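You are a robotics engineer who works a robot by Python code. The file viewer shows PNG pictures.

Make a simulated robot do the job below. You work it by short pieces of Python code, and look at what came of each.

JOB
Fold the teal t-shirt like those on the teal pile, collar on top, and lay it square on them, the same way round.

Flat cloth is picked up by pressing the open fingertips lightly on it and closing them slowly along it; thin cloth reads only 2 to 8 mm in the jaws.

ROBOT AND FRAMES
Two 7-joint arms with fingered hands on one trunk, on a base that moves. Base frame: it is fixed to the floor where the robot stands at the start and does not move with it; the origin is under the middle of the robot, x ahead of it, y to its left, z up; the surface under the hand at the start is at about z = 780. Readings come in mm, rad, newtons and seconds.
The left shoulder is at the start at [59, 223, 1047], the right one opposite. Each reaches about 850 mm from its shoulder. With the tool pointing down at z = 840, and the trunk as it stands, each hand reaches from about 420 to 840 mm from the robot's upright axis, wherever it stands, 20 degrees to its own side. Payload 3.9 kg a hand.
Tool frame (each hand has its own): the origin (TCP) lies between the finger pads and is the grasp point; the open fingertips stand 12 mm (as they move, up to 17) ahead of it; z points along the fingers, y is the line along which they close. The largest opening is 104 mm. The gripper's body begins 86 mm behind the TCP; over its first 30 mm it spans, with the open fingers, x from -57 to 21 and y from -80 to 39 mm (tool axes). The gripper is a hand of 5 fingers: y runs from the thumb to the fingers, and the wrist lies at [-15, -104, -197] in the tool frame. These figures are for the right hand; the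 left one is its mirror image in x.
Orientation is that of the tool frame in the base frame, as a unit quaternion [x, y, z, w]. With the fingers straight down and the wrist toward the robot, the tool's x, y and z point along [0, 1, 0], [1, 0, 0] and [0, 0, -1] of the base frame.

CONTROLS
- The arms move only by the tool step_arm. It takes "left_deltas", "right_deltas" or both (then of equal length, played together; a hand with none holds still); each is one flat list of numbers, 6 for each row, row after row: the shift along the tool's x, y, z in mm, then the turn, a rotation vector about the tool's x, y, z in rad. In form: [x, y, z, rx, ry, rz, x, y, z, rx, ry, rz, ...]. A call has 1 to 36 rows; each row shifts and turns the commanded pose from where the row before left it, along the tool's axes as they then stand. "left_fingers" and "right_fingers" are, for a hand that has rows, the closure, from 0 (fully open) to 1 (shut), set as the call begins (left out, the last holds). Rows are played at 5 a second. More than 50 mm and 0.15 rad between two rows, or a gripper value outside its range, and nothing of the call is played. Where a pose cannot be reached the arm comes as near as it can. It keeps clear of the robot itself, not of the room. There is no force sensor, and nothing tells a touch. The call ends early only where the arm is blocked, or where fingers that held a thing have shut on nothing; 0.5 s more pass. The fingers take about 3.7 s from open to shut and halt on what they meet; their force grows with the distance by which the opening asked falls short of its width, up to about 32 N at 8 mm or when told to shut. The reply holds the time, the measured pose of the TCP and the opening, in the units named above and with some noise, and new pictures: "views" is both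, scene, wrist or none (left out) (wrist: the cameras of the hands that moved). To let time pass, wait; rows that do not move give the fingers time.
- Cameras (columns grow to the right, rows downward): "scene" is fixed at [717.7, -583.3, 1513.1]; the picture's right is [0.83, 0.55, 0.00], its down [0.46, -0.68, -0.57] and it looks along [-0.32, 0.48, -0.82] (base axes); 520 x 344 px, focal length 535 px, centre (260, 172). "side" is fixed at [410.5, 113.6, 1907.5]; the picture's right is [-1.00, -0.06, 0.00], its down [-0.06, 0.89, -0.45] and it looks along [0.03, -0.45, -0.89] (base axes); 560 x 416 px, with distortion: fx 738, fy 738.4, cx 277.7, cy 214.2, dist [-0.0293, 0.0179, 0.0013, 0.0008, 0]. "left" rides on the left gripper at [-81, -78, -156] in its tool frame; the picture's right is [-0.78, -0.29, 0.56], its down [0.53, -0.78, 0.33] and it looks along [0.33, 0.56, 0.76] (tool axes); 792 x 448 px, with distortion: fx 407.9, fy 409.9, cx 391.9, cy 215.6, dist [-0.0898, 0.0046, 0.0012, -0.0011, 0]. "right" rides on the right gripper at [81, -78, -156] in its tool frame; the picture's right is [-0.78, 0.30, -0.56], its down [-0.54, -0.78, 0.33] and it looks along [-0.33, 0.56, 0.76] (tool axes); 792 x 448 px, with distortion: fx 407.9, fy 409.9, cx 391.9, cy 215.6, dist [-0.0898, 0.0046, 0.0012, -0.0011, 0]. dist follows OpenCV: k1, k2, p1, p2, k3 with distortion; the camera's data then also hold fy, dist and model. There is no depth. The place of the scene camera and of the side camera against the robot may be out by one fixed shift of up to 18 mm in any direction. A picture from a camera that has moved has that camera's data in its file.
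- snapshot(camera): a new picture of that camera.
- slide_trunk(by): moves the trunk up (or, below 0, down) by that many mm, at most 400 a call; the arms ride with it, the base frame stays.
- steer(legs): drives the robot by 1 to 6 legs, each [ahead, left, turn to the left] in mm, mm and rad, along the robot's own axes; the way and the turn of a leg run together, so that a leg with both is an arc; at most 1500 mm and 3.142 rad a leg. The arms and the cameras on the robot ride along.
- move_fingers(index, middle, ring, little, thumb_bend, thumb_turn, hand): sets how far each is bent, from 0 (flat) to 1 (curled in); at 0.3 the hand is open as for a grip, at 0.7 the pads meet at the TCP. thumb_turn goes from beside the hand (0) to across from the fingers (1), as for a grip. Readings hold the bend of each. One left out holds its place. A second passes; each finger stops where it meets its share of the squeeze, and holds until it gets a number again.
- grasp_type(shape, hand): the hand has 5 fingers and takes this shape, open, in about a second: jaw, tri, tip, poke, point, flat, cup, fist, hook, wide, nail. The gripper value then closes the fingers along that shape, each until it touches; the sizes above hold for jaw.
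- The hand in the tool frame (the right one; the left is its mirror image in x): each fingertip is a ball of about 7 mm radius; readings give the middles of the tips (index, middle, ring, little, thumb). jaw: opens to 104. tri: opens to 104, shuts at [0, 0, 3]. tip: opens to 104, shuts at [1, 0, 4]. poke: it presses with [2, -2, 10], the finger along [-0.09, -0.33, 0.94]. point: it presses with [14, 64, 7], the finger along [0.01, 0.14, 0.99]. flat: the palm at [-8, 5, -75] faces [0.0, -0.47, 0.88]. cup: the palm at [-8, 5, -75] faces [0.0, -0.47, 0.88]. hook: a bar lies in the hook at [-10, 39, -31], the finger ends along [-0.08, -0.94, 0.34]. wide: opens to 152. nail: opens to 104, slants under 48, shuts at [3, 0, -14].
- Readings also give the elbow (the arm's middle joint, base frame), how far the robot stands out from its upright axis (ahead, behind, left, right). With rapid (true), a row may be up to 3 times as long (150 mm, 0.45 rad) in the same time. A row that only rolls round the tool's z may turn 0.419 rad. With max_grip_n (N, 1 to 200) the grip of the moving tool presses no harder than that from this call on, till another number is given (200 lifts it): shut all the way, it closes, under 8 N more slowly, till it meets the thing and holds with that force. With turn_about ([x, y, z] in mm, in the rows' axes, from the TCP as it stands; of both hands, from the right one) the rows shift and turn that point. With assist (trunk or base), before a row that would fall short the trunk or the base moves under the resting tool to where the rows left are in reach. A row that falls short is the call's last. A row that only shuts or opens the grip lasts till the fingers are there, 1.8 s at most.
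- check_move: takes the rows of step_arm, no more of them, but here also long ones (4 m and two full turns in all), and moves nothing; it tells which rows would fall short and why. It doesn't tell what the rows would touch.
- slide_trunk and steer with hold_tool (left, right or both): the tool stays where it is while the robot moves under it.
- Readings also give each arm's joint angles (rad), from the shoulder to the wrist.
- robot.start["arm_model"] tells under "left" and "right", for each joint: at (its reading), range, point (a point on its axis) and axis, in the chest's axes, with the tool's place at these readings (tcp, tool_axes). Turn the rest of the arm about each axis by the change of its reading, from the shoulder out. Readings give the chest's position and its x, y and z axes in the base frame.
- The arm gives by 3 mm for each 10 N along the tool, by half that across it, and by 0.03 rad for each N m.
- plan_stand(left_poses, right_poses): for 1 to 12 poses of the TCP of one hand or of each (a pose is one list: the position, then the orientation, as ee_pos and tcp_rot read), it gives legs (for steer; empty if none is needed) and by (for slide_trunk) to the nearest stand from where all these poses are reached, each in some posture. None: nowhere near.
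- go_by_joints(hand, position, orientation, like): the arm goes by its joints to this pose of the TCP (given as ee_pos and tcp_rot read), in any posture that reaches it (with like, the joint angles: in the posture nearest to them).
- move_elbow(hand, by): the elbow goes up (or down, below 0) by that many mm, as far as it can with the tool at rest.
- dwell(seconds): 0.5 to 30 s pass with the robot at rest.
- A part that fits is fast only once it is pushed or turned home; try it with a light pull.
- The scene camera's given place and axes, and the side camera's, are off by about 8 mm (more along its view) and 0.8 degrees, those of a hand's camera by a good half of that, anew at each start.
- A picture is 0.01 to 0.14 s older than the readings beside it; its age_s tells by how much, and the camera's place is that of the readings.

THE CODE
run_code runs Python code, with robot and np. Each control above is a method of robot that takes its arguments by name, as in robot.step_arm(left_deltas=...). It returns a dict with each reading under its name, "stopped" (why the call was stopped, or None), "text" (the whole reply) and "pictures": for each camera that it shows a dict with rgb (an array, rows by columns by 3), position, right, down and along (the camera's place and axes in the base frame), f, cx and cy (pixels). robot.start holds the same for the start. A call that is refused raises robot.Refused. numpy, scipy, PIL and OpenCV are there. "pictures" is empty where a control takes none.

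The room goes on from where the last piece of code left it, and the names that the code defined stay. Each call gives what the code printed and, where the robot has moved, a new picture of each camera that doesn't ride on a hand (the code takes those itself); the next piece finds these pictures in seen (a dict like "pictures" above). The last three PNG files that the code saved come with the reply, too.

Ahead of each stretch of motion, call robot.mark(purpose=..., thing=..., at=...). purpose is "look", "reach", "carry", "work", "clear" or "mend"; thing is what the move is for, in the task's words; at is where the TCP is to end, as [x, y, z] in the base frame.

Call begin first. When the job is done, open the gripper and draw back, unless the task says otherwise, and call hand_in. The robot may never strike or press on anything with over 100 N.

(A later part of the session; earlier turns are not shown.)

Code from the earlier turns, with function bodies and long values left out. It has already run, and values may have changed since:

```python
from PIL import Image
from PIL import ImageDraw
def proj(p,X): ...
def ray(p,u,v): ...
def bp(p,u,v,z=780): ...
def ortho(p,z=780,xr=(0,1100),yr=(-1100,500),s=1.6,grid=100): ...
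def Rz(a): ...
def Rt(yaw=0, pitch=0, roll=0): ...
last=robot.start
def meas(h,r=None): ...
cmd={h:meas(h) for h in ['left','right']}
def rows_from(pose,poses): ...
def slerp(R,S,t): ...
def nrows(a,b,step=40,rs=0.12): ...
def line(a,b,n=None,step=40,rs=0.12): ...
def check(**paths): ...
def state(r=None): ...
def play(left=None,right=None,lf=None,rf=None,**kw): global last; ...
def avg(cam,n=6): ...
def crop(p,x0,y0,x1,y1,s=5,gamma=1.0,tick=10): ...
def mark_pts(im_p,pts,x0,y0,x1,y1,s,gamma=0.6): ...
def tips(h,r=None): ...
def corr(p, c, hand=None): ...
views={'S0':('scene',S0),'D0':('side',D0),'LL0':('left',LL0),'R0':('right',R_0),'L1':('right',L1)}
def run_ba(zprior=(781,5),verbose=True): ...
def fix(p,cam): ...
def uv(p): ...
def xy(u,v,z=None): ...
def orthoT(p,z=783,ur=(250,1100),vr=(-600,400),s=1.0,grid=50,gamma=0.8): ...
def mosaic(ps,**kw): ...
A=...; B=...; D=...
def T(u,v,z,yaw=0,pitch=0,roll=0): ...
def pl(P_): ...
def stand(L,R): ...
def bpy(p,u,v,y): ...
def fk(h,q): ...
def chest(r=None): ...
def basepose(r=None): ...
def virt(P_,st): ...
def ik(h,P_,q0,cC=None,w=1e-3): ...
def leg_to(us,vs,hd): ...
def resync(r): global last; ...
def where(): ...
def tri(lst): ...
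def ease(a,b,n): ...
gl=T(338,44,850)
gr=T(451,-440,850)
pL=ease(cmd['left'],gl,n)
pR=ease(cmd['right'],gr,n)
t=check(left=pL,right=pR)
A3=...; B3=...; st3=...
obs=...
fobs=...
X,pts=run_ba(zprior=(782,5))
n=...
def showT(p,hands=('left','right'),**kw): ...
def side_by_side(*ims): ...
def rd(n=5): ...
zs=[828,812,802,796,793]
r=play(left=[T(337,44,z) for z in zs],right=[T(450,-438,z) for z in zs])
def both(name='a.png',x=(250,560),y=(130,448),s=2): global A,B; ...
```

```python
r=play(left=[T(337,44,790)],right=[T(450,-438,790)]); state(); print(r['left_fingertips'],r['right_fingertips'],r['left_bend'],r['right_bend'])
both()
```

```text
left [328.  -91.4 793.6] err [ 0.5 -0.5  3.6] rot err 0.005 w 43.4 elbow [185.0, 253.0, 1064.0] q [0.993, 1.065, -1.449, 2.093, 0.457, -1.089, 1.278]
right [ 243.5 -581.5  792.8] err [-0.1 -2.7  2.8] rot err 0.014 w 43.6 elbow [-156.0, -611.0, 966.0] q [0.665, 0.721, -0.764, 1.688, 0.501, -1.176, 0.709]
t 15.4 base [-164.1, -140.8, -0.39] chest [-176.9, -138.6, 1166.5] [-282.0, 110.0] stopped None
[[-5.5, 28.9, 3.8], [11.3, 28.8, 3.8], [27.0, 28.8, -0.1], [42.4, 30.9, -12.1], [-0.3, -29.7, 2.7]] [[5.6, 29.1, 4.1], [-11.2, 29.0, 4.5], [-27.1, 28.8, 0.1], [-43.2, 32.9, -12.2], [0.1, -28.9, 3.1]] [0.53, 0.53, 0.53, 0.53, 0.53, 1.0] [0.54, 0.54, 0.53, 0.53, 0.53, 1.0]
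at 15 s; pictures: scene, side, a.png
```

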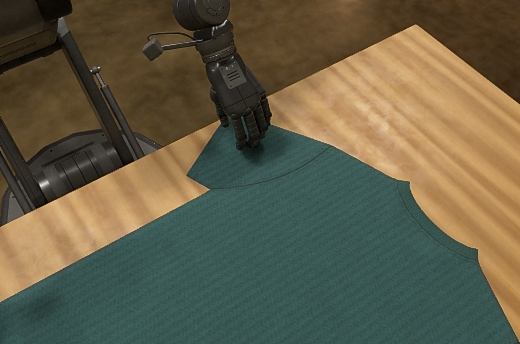

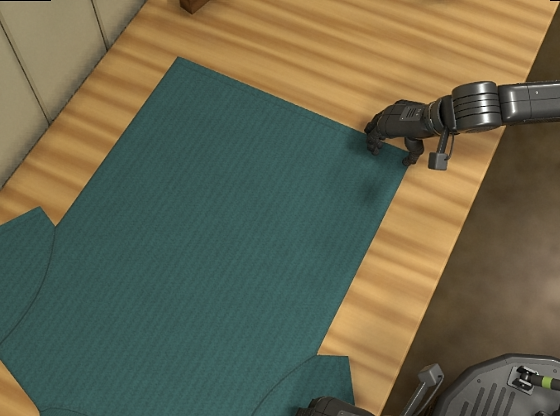

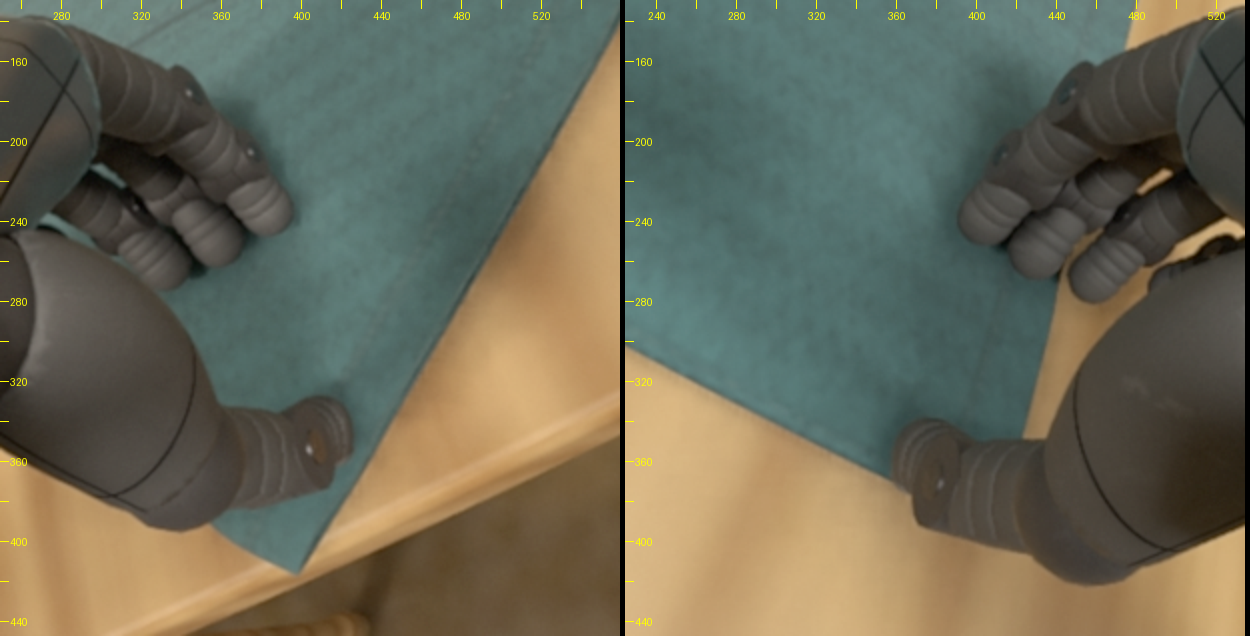

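```python
robot.mark(purpose='work',thing='pinch the near sleeve and hem corner of the teal t-shirt',at=xy(337,44,792).tolist())
r=play(left=[T(337,44,791.5,0,1.3)]*9,right=[T(450,-438,791,0,1.3)]*9,lf=1,rf=1); state(); print(r['left_fingertips'],r['right_fingertips'],r['left_bend'],r['right_bend'])
both()
```

```text
left [328.  -91.5 794.2] err [ 0.5 -0.6  2.7] rot err 0.007 w 0.0 elbow [183.0, 255.0, 1064.0] q [0.979, 1.072, -1.447, 2.103, 0.421, -1.082, 1.299]
right [ 243.7 -580.7  793.7] err [ 0.1 -1.9  2.7] rot err 0.006 w 0.0 elbow [-159.0, -612.0, 965.0] q [0.656, 0.724, -0.761, 1.7, 0.489, -1.166, 0.719]
t 17.7 base [-164.1, -140.8, -0.39] chest [-176.6, -138.5, 1166.4] [-282.0, 110.0] stopped None
[[-6.1, 2.3, 4.1], [12.3, -0.4, 4.1], [26.9, -0.5, 1.3], [42.3, 2.1, -12.1], [0.1, -6.5, 2.9]] [[5.0, 4.0, 3.4], [-11.3, 3.1, 3.5], [-26.7, -0.2, 1.3], [-43.2, -0.1, -13.7], [0.0, -12.7, 3.9]] [0.7, 0.71, 0.72, 0.72, 0.71, 1.0] [0.69, 0.71, 0.72, 0.72, 0.7, 1.0]
at 18 s; pictures: scene, side, a.png
```

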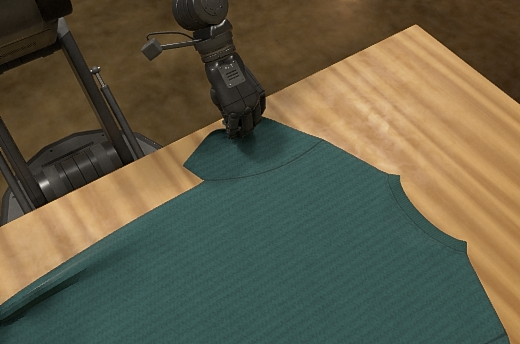

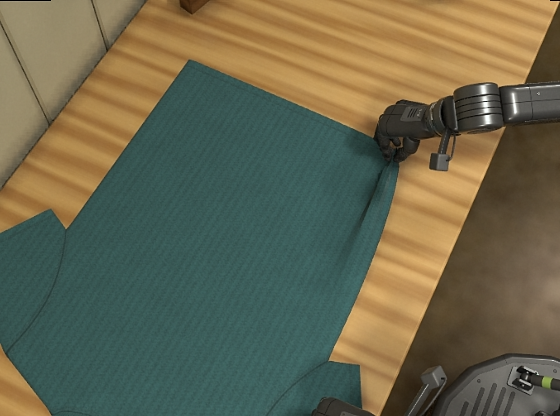

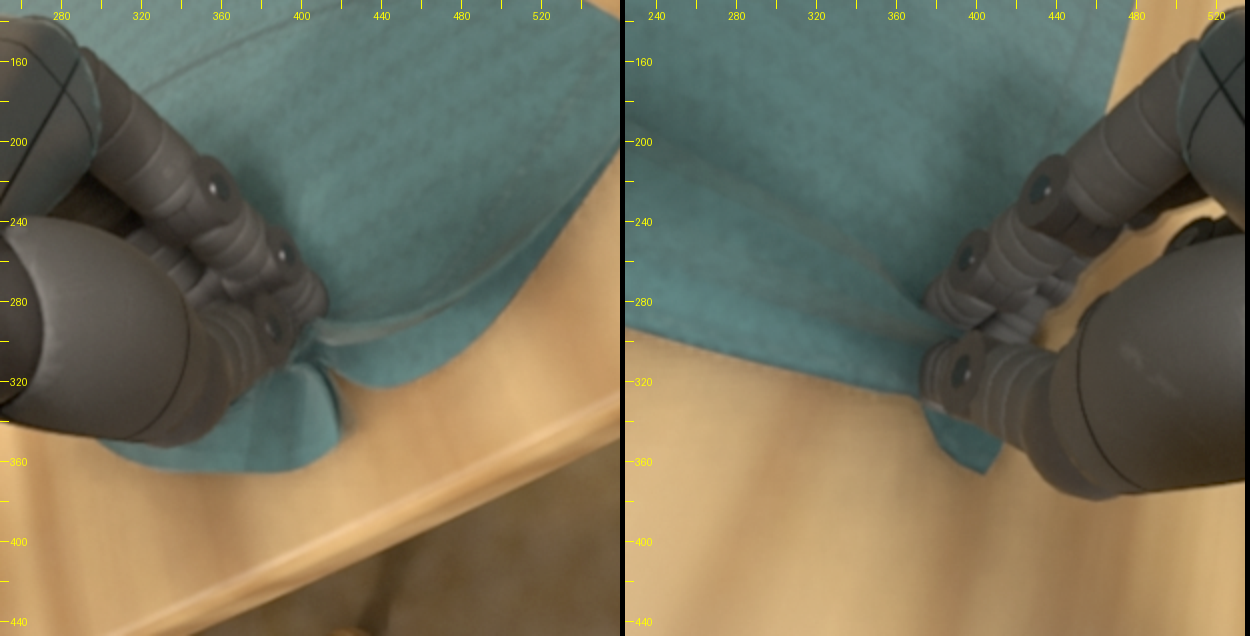

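```python
robot.mark(purpose='work',thing='draw the teal t-shirt off the wall and fold its near side in',at=xy(280,44,835).tolist())
ks=[(0,800,1.3),(-6,809,0),(-18,817,-2),(-32,823,-4),(-45,828,-6),(-55,832,-8),(-61,835,-9)]
pL=[T(337+d,44,z,0,p) for d,z,p in ks]; pR=[T(450+d,-438,790+(z-790)*0.75+2,0,p*0.5) for d,z,p in ks]
t=check(left=pL,right=pR); print(t[:200])
r=play(left=pL,right=pR); state(); print(r['left_fingertips'],r['right_fingertips'])
def look(ur=(200,1060),vr=(-560,330),z=783):
    global S,D
    S=avg('scene',3); D=avg('side',3)
    return mosaic([fix(D,'side'),fix(S,'scene')],z=z,ur=ur,vr=vr,s=1.0)
look().save('b.png')
both(x=(150,785),y=(0,448),s=1)
```

```text
every row is in reach
left fingertips at the last pose, as now bent (base frame): [[269.0, -73.0, 832.0], [274.0, -56.0, 832.0], [282.0, -42.0, 834.0], [292.0, -29.0, 846.0], [274.0, -67.0, 835.0]]
ri
left [271.4 -67.  834.8] err [ 0.1  0.1 -0.2] rot err 0.005 w 0.0 elbow [175.0, 274.0, 1089.0] q [1.056, 1.162, -1.398, 2.283, 0.716, -1.255, 1.22]
right [ 186.9 -556.5  824.8] err [-0.5 -1.5 -1. ] rot err 0.007 w 0.0 elbow [-185.0, -627.0, 979.0] q [0.625, 0.824, -0.723, 1.93, 0.6, -1.368, 0.77]
t 20.3 base [-164.1, -140.8, -0.39] chest [-176.2, -138.7, 1166.4] [-282.0, 110.0] stopped None
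[[-7.8, 0.9, 3.8], [11.8, 1.6, 3.5], [26.9, 3.8, 0.2], [43.2, 5.9, -12.3], [1.4, 4.2, -3.1]] [[5.0, 4.0, 3.4], [-7.7, 3.7, 4.1], [-26.7, -0.2, 1.3], [-43.2, -0.1, -13.7], [0.1, -11.5, 3.9]]
at 20 s; pictures: scene, side, b.png, a.png
```

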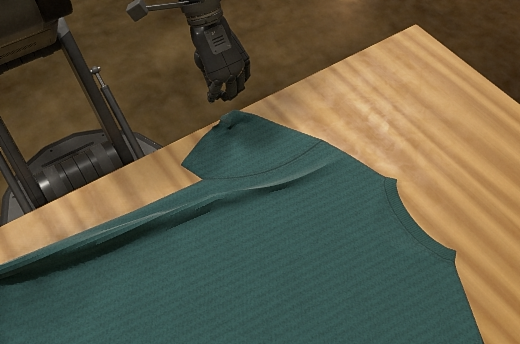

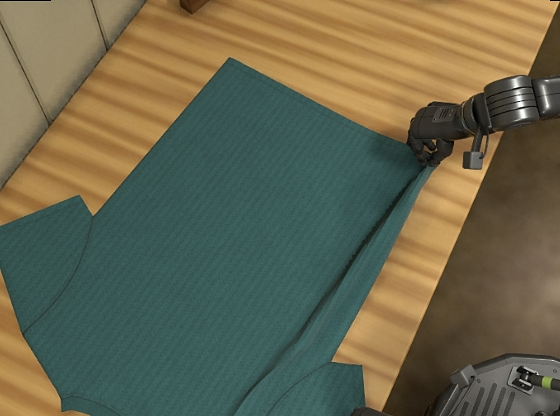

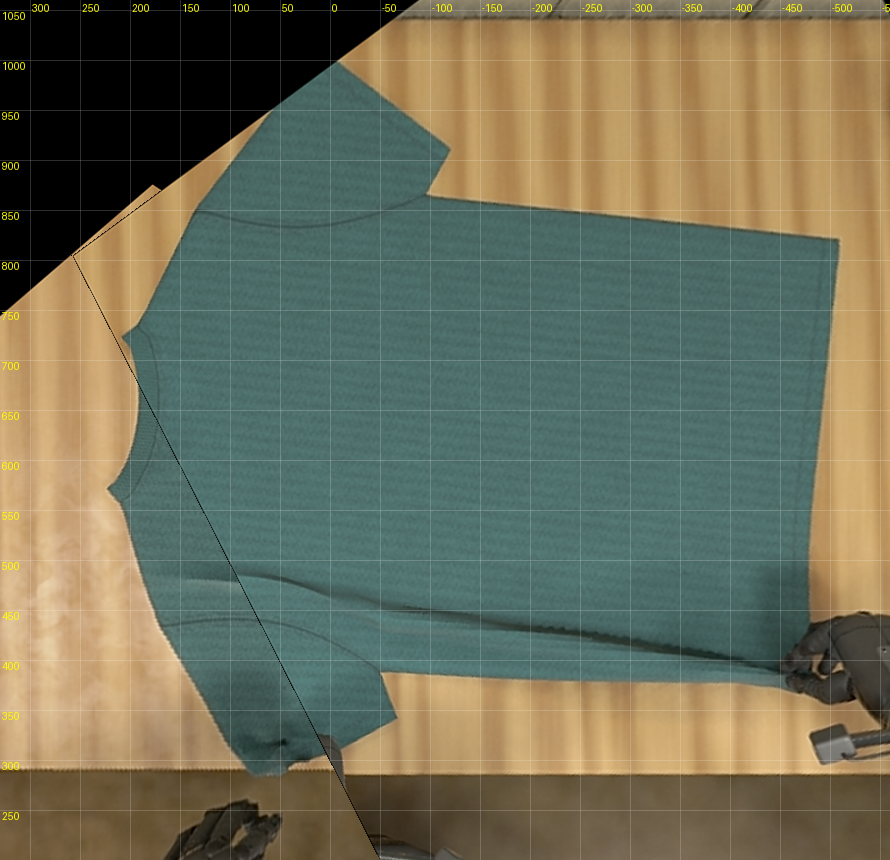

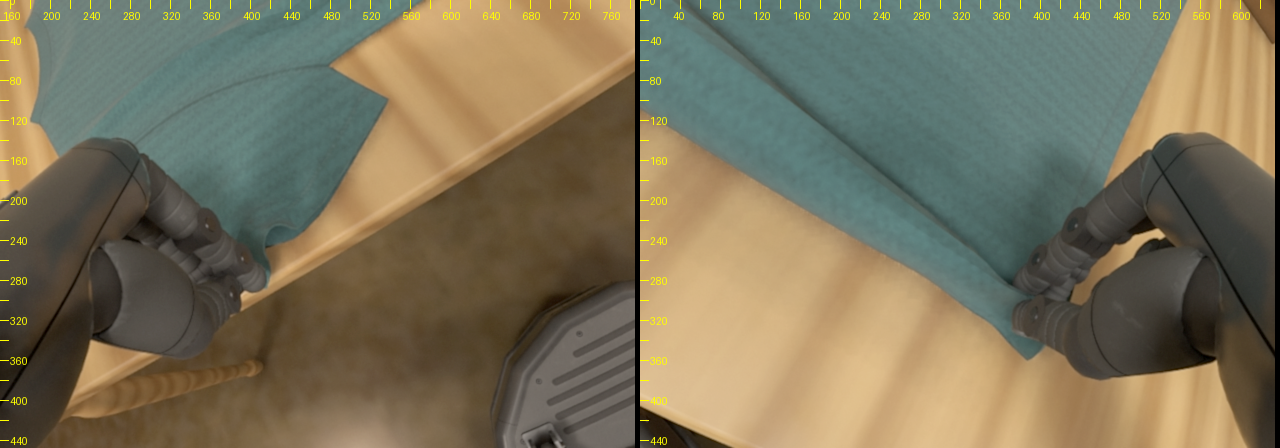

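```python
side_by_side(crop(A,300,40,560,300,3,0.6),crop(S,160,80,360,240,5,0.6)).save('a.png')
side_by_side(showT(fix(A,'left'),z=784,ur=(250,550),vr=(-120,180),s=0.5),showT(fix(S,'scene'),z=784,ur=(250,550),vr=(-120,180),s=0.5)).save('b.png')
crop(B,300,220,480,400,5,0.5).save('c.png')
print(last['text'])
```

```text
time: 20.3
left_ee_pos: [271.4, -67.0, 834.8]
left_tcp_rot: [0.831, 0.551, -0.044, -0.063]
left_gripper_width: 0.0
left_shape: jaw
left_bend: [0.7, 0.72, 0.71, 0.71, 0.76, 1.0]
left_fingertips: [[-7.8, 0.9, 3.8], [11.8, 1.6, 3.5], [26.9, 3.8, 0.2], [43.2, 5.9, -12.3], [1.4, 4.2, -3.1]]
left_joint angles: [1.056, 1.162, -1.398, 2.283, 0.716, -1.255, 1.22]
left_elbow: [175.0, 274.0, 1089.0]
right_ee_pos: [186.9, -556.5, 824.8]
right_tcp_rot: [0.833, 0.552, -0.024, -0.03]
right_gripper_width: 0.0
right_shape: jaw
right_bend: [0.69, 0.71, 0.72, 0.72, 0.7, 1.0]
right_fingertips: [[5.0, 4.0, 3.4], [-7.7, 3.7, 4.1], [-26.7, -0.2, 1.3], [-43.2, -0.1, -13.7], [0.1, -11.5, 3.9]]
right_joint angles: [0.625, 0.824, -0.723, 1.93, 0.6, -1.368, 0.77]
right_elbow: [-185.0, -627.0, 979.0]
left joints allow a turn about the tool's z of: [4.014, -1.745]
right joints allow a turn about the tool's z of: [2.269, -3.491]
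trunk travel left (down, up): [-282.0, 110.0]
robot x, y, heading: [-164.1, -140.8, -0.39]
stands out: [530.0, 380.0, 580.0, 530.0]
chest position: [-176.2, -138.7, 1166.4]
chest axes: [[0.923, -0.3821, -0.0458], [0.3825, 0.924, -0.0003], [0.0424, -0.0172, 0.999]]
at 20 s; pictures: a.png, b.png, c.png
```

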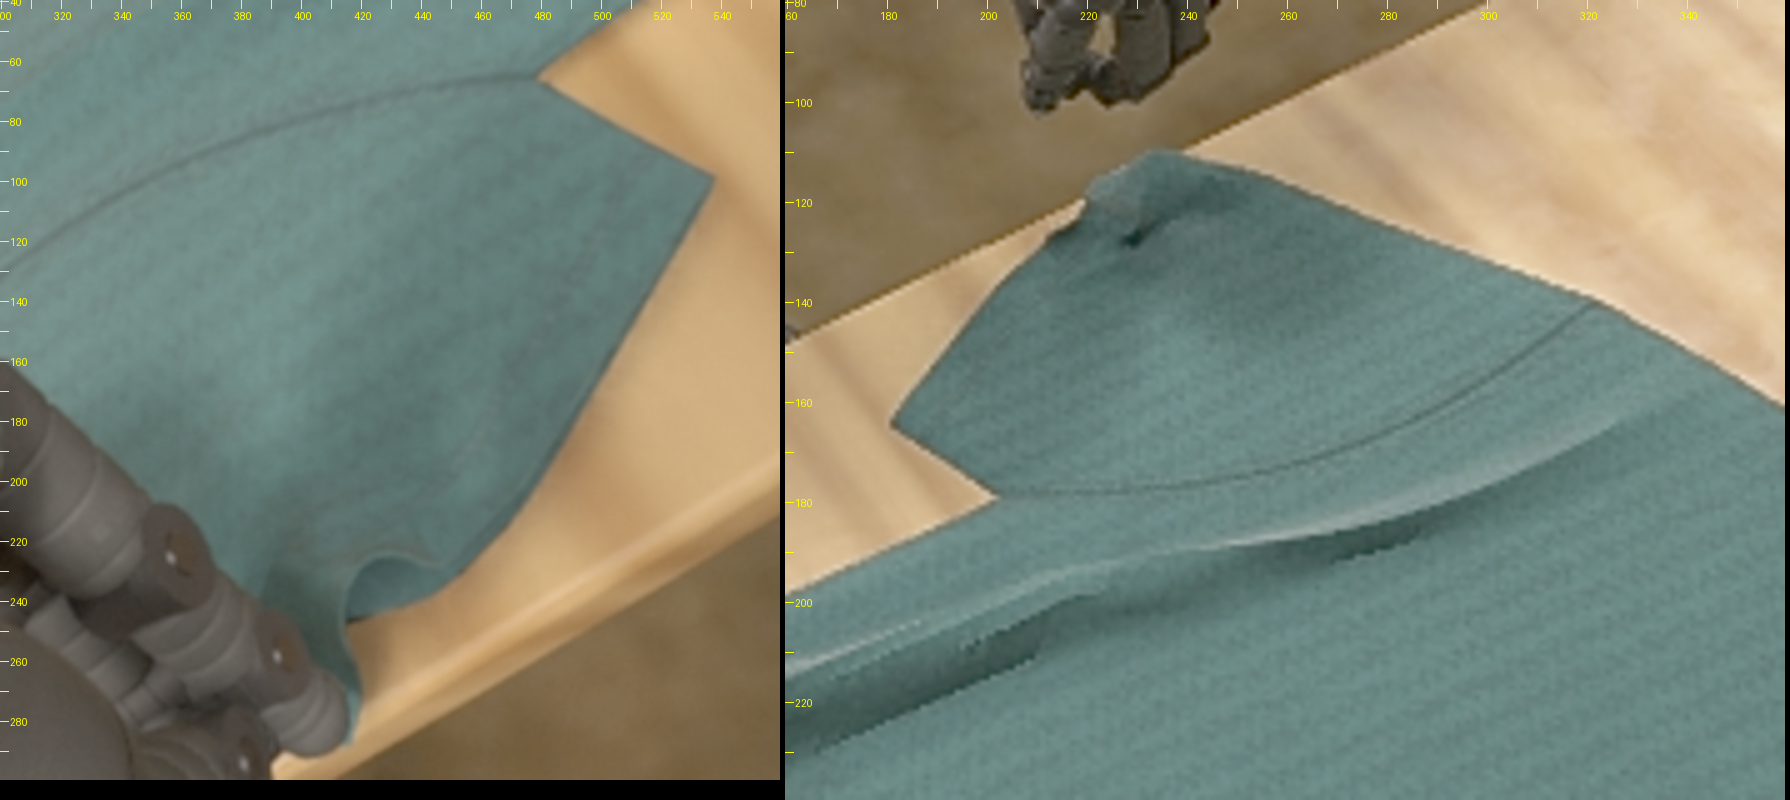

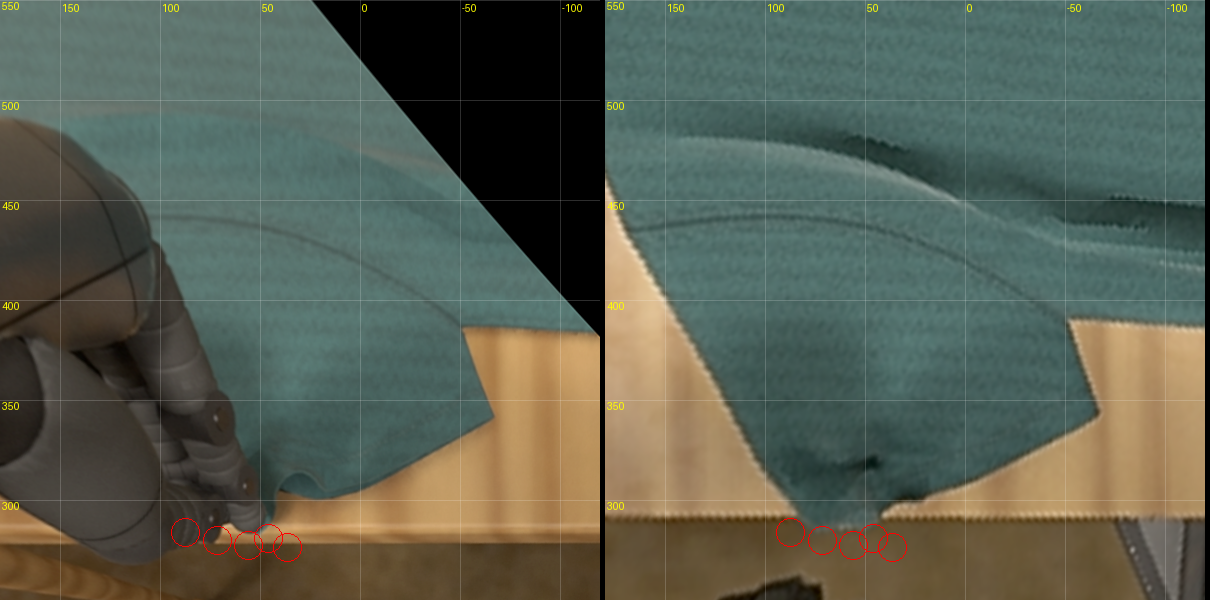

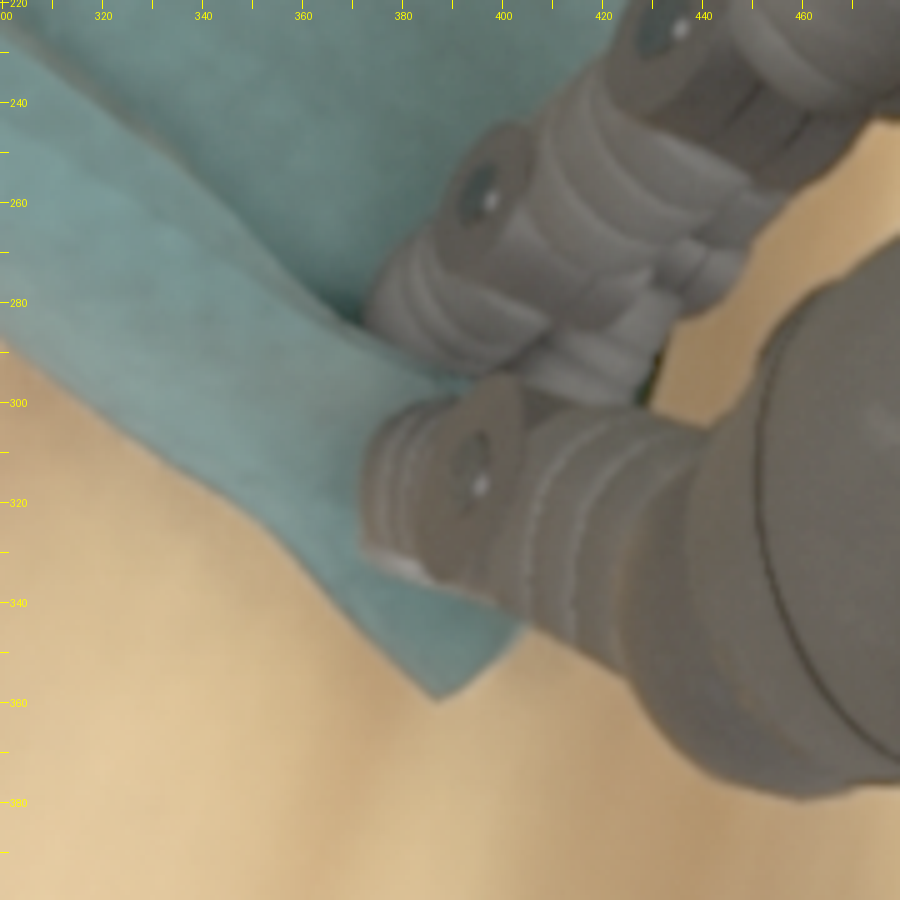

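```python
robot.mark(purpose='mend',thing='grip the near sleeve of the teal t-shirt anew',at=xy(349,18,792).tolist())
g=T(349,18,822,20,1.5)
pL=ease(cmd['left'],g,9)+[T(349,18,z,20,1.5) for z in (812,803,797,793,791.5)]
t=check(left=pL); print(t[:200])
r=play(left=pL,lf=0.38); state(); print(r['left_fingertips'],tips('left')[:,2].round(1))
A=avg('left',3); crop(A,250,100,600,448,3,0.6).save('a.png')
```

```text
every row is in reach
left fingertips at the last pose, as now bent (base frame): [[330.0, -128.0, 788.0], [331.0, -108.0, 789.0], [334.0, -93.0, 791.0], [337.0, -77.0, 804.0], [333.0, -119.0, 795.0]]
left [ 328.8 -120.4  794.1] err [ 0.4 -0.9  2.6] rot err 0.007 w 64.8 elbow [206.0, 202.0, 1034.0] q [0.981, 0.873, -1.428, 2.061, 0.374, -1.447, 1.611]
right [ 186.8 -557.4  824.5] err [-0.6 -2.4 -1.2] rot err 0.007 w 0.0 elbow [-184.0, -627.0, 979.0] q [0.625, 0.824, -0.723, 1.927, 0.6, -1.368, 0.768]
t 23.6 base [-164.1, -140.8, -0.39] chest [-176.5, -139.3, 1166.7] [-282.0, 110.0] stopped None
[[-6.1, 39.9, 4.0], [11.1, 39.2, 3.5], [27.4, 38.6, 0.5], [42.9, 41.9, -12.3], [1.4, -39.8, 3.0]] [791.2 791.5 794.5 807.3 790.1]
at 24 s; pictures: scene, side, a.png
```

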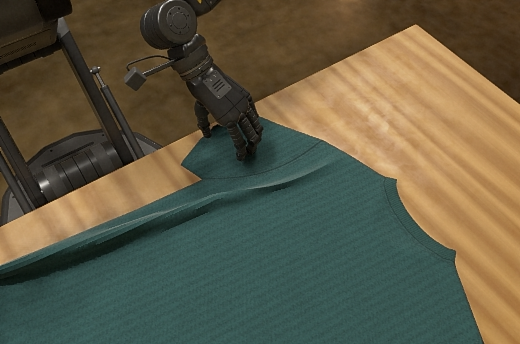

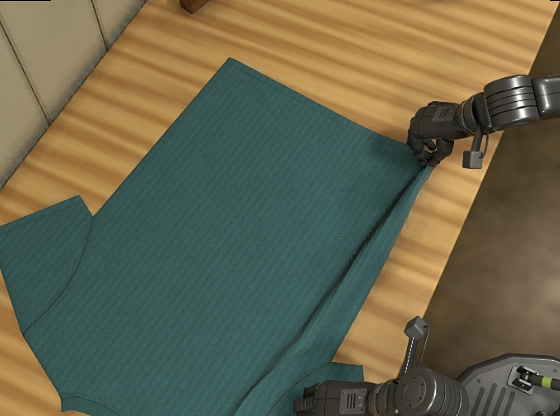

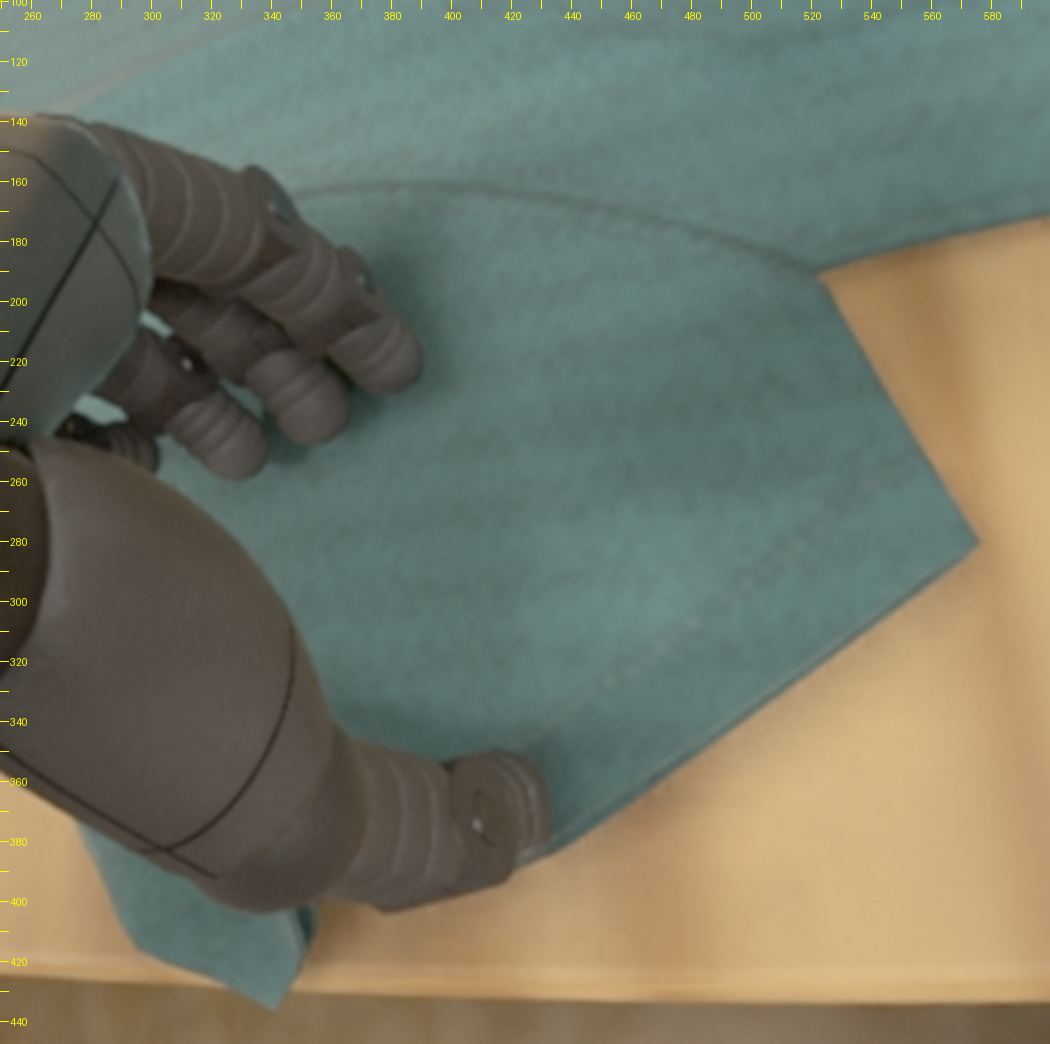

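```python
g=T(349,18,791,20,0.5)
r=play(left=[g]*6,lf=0.72); print(r['left_gripper_width'],r['left_ee_pos'],r['left_fingertips'],tips('left')[:,2].round(1))
A=avg('left',3); crop(A,250,100,600,448,3,0.6).save('a.png')
```

```text
16.4 [328.9, -120.0, 792.3] [[-5.9, 10.7, 2.5], [11.2, 12.7, 1.7], [27.0, 9.4, -0.2], [43.1, 11.9, -12.6], [-1.9, -8.3, -0.2]] [790.  790.8 792.6 805.  792.4]
at 26 s; pictures: scene, side, a.png
```

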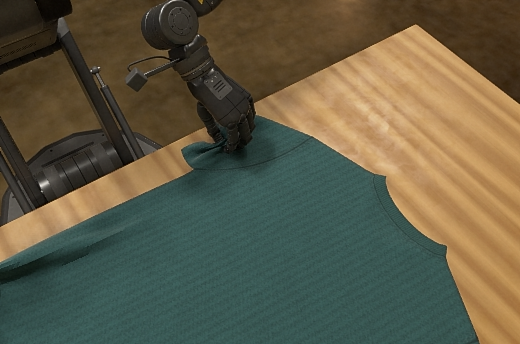

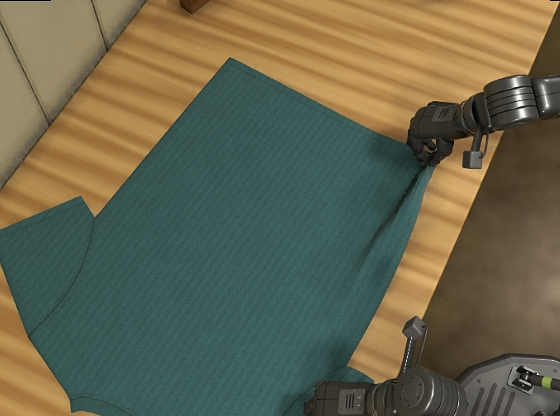

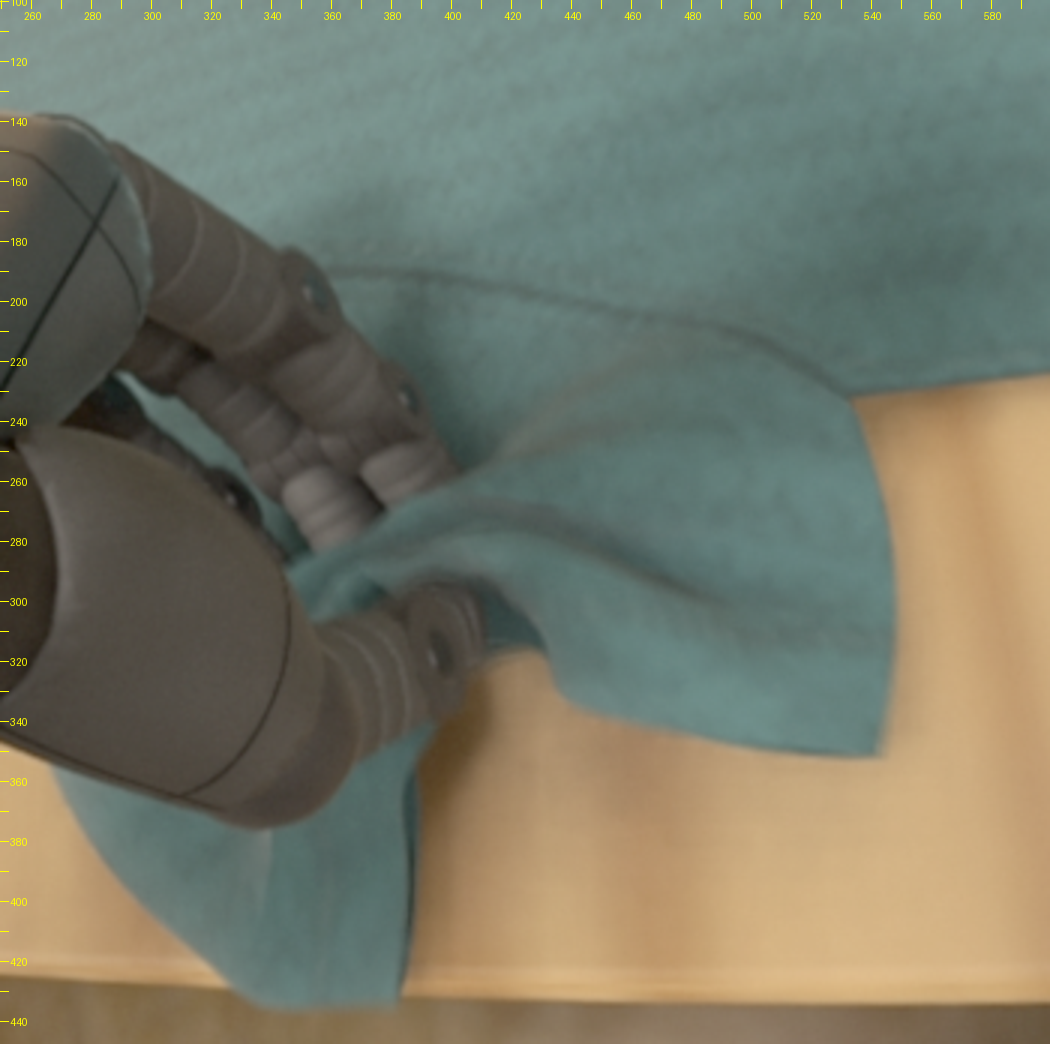

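```python
g=T(349,18,792,20,0.5)
r=play(left=[g]*4,lf=1.0,max_grip_n=15); print(r['left_gripper_width'],r['left_ee_pos'],r['left_fingertips'],tips('left')[:,2].round(1))
A=avg('left',3); crop(A,250,100,600,448,3,0.6).save('a.png'); look().save('b.png')
```

```text
6.4 [329.0, -119.5, 793.2] [[-7.6, 8.6, 4.5], [10.8, 7.4, 3.4], [28.1, 3.0, 0.3], [42.9, 4.3, -12.2], [-0.3, -8.2, 0.8]] [788.8 789.9 792.8 805.3 792.3]
at 27 s; pictures: scene, side, a.png, b.png
```

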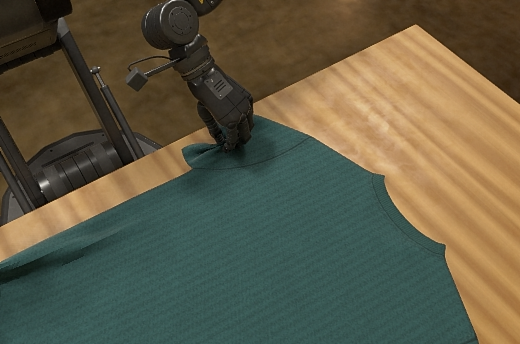

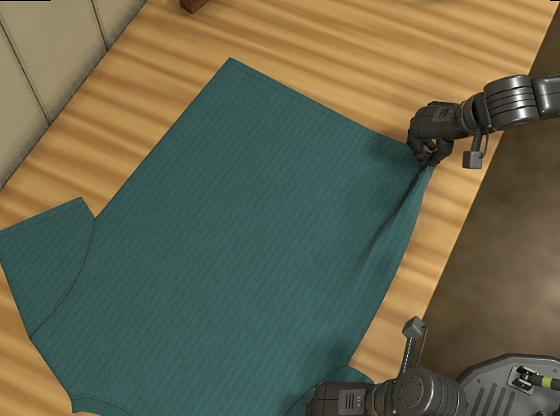

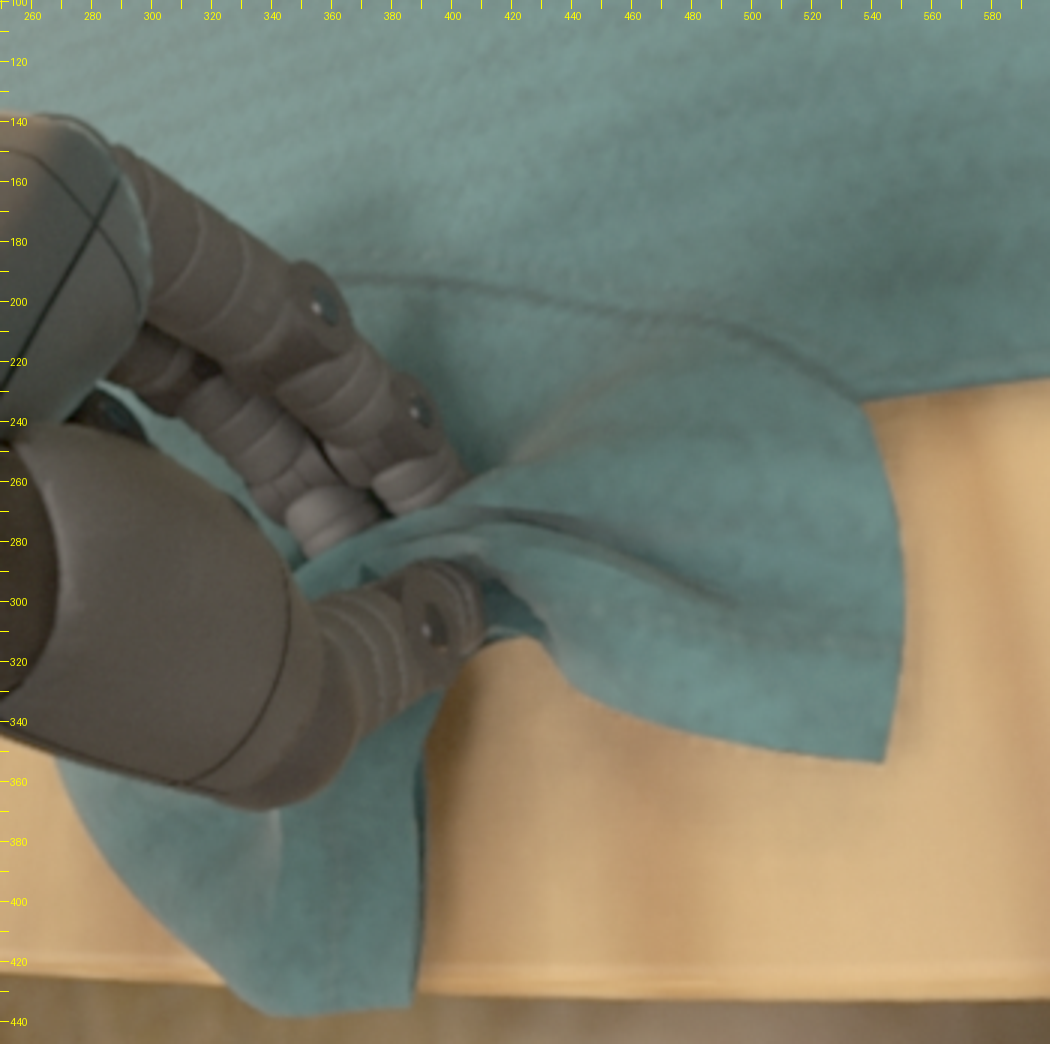

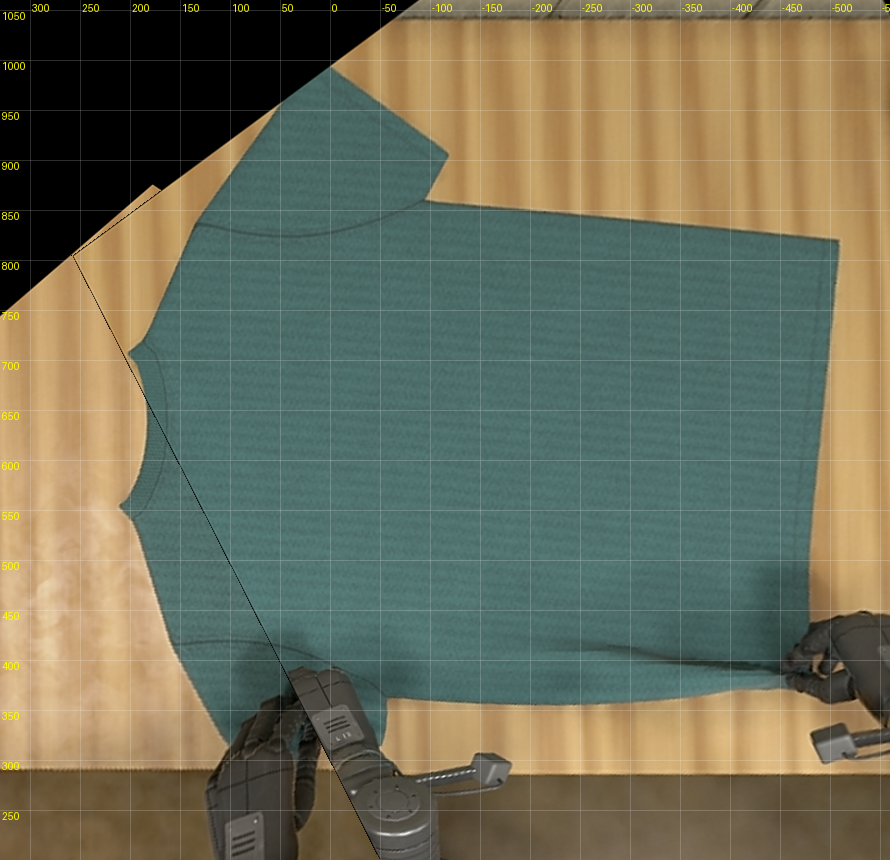

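```python
robot.mark(purpose='work',thing='draw the teal t-shirt off the wall and fold its near side in',at=xy(303,20,835).tolist())
ks=[(349,18,800,20,0),(344,18,810,19,-1),(333,19,820,17,-3),(320,20,828,15,-5),(309,21,833,13,-7),(303,21,836,12,-8)]
pL=[T(*k) for k in ks]
r=play(left=pL); print(r['left_gripper_width'],r['left_fingertips']); where()
look().save('b.png'); both(x=(150,785),y=(0,448),s=1)
```

```text
0.6 [[-7.2, 6.9, 3.4], [11.0, 5.0, 4.4], [26.9, 0.1, -0.2], [42.7, 1.9, -12.3], [-0.4, -9.5, 2.1]]
stand [ -96.2 -193.6] 0.61 | L [303.7  21.2] 836.2 | R [ 389.6 -440.1] 824.5
at 29 s; pictures: scene, side, b.png, a.png
```

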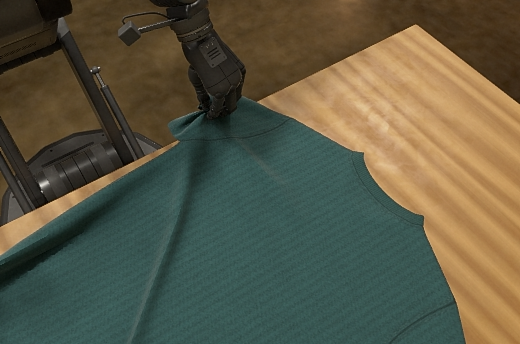

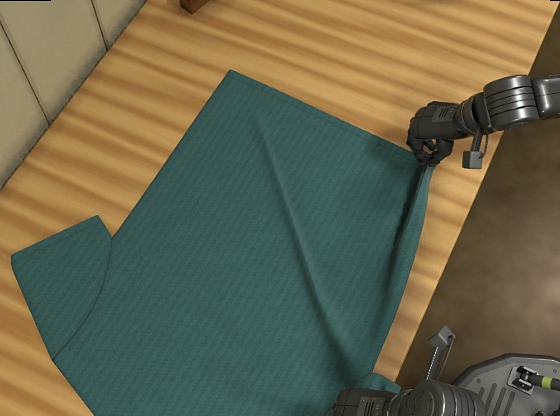

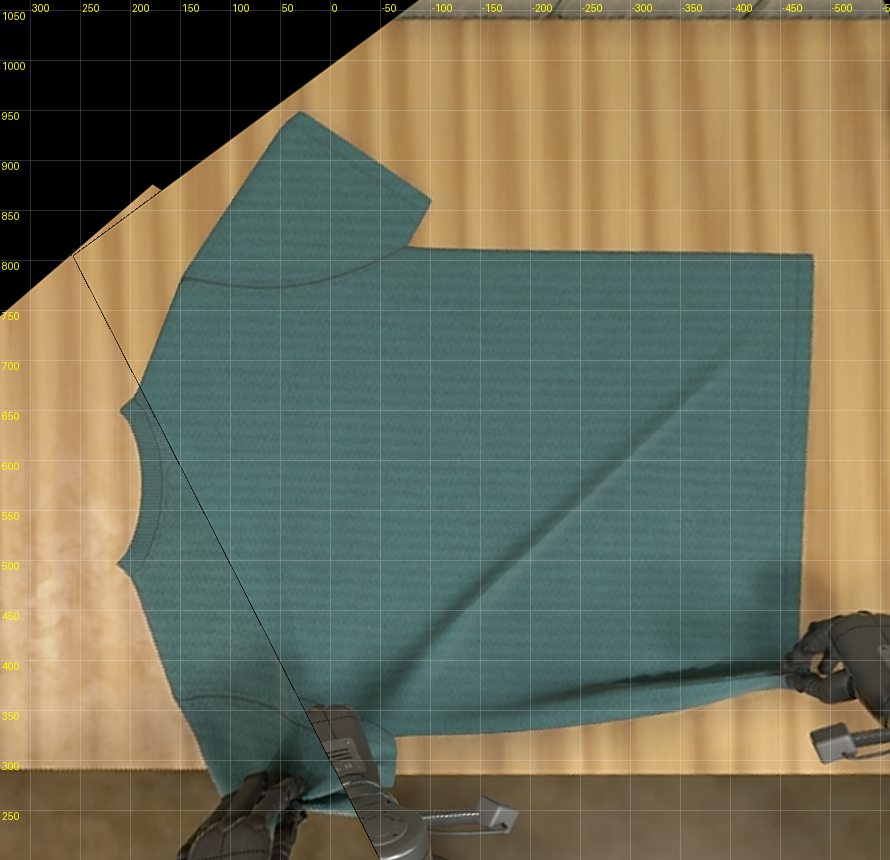

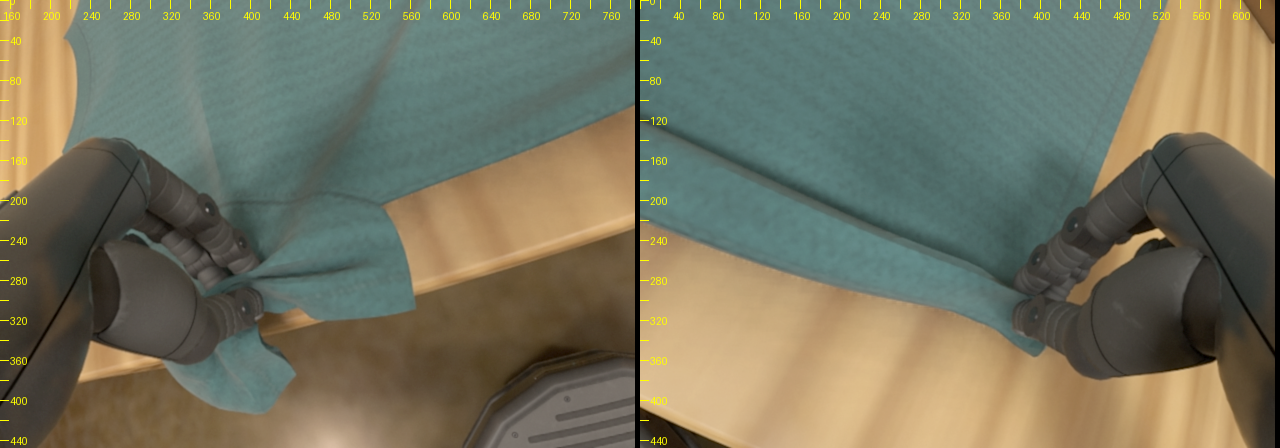

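```python
robot.mark(purpose='work',thing='fold the near side of the teal t-shirt in',at=xy(530,22,820).tolist())
angs=np.linspace(32,152,13)
pL=[];pR=[]
for i,a in enumerate(angs):
    t=(i+1)/len(angs); ar=np.radians(a)
    rl=122-8*t
    pL.append(T(424-rl*np.cos(ar),21+t,794+rl*np.sin(ar)*0.95,12-27*t,-8-12*t))
    b=np.radians(48+(140-48)*t); rr=46+3*np.sin(np.pi*t)
    pR.append(T(417-rr*np.cos(b),-438-3*t,794+rr*np.sin(b),0,-4.5-22*t))
t=check(left=pL+[T(538,22,815,-15,-22)],right=pR+[T(462,-441,812,0,-30)]); print(t[:300])
if t.startswith('every'):
    r=play(left=pL,right=pR); print(r['left_gripper_width'],r['left_fingertips'],r['right_fingertips']); where()
    look().save('b.png'); both(x=(150,785),y=(0,448),s=1)
```

```text
every row is in reach
left fingertips at the last pose, as now bent (base frame): [[504.0, -199.0, 809.0], [514.0, -183.0, 811.0], [521.0, -169.0, 816.0], [536.0, -160.0, 827.0], [496.0, -185.0, 817.0]]
right fingertips at the last pose, as now bent (base frame): [[257.0, -583.0, 806.0], [252.0, -59
0.0 [[-7.6, 6.2, 4.5], [11.2, 3.7, 4.1], [26.9, 0.1, -0.2], [42.7, 1.9, -12.3], [-1.8, -8.4, 3.4]] [[6.3, 2.6, 4.5], [-6.3, 3.1, 3.9], [-26.7, -0.2, 1.3], [-43.2, -0.1, -13.7], [0.1, -11.5, 3.9]]
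stand [ -96.2 -193.6] 0.61 | L [524.9  21.6] 845.9 | R [ 452.8 -442. ] 822.4
at 33 s; pictures: scene, side, b.png, a.png
```

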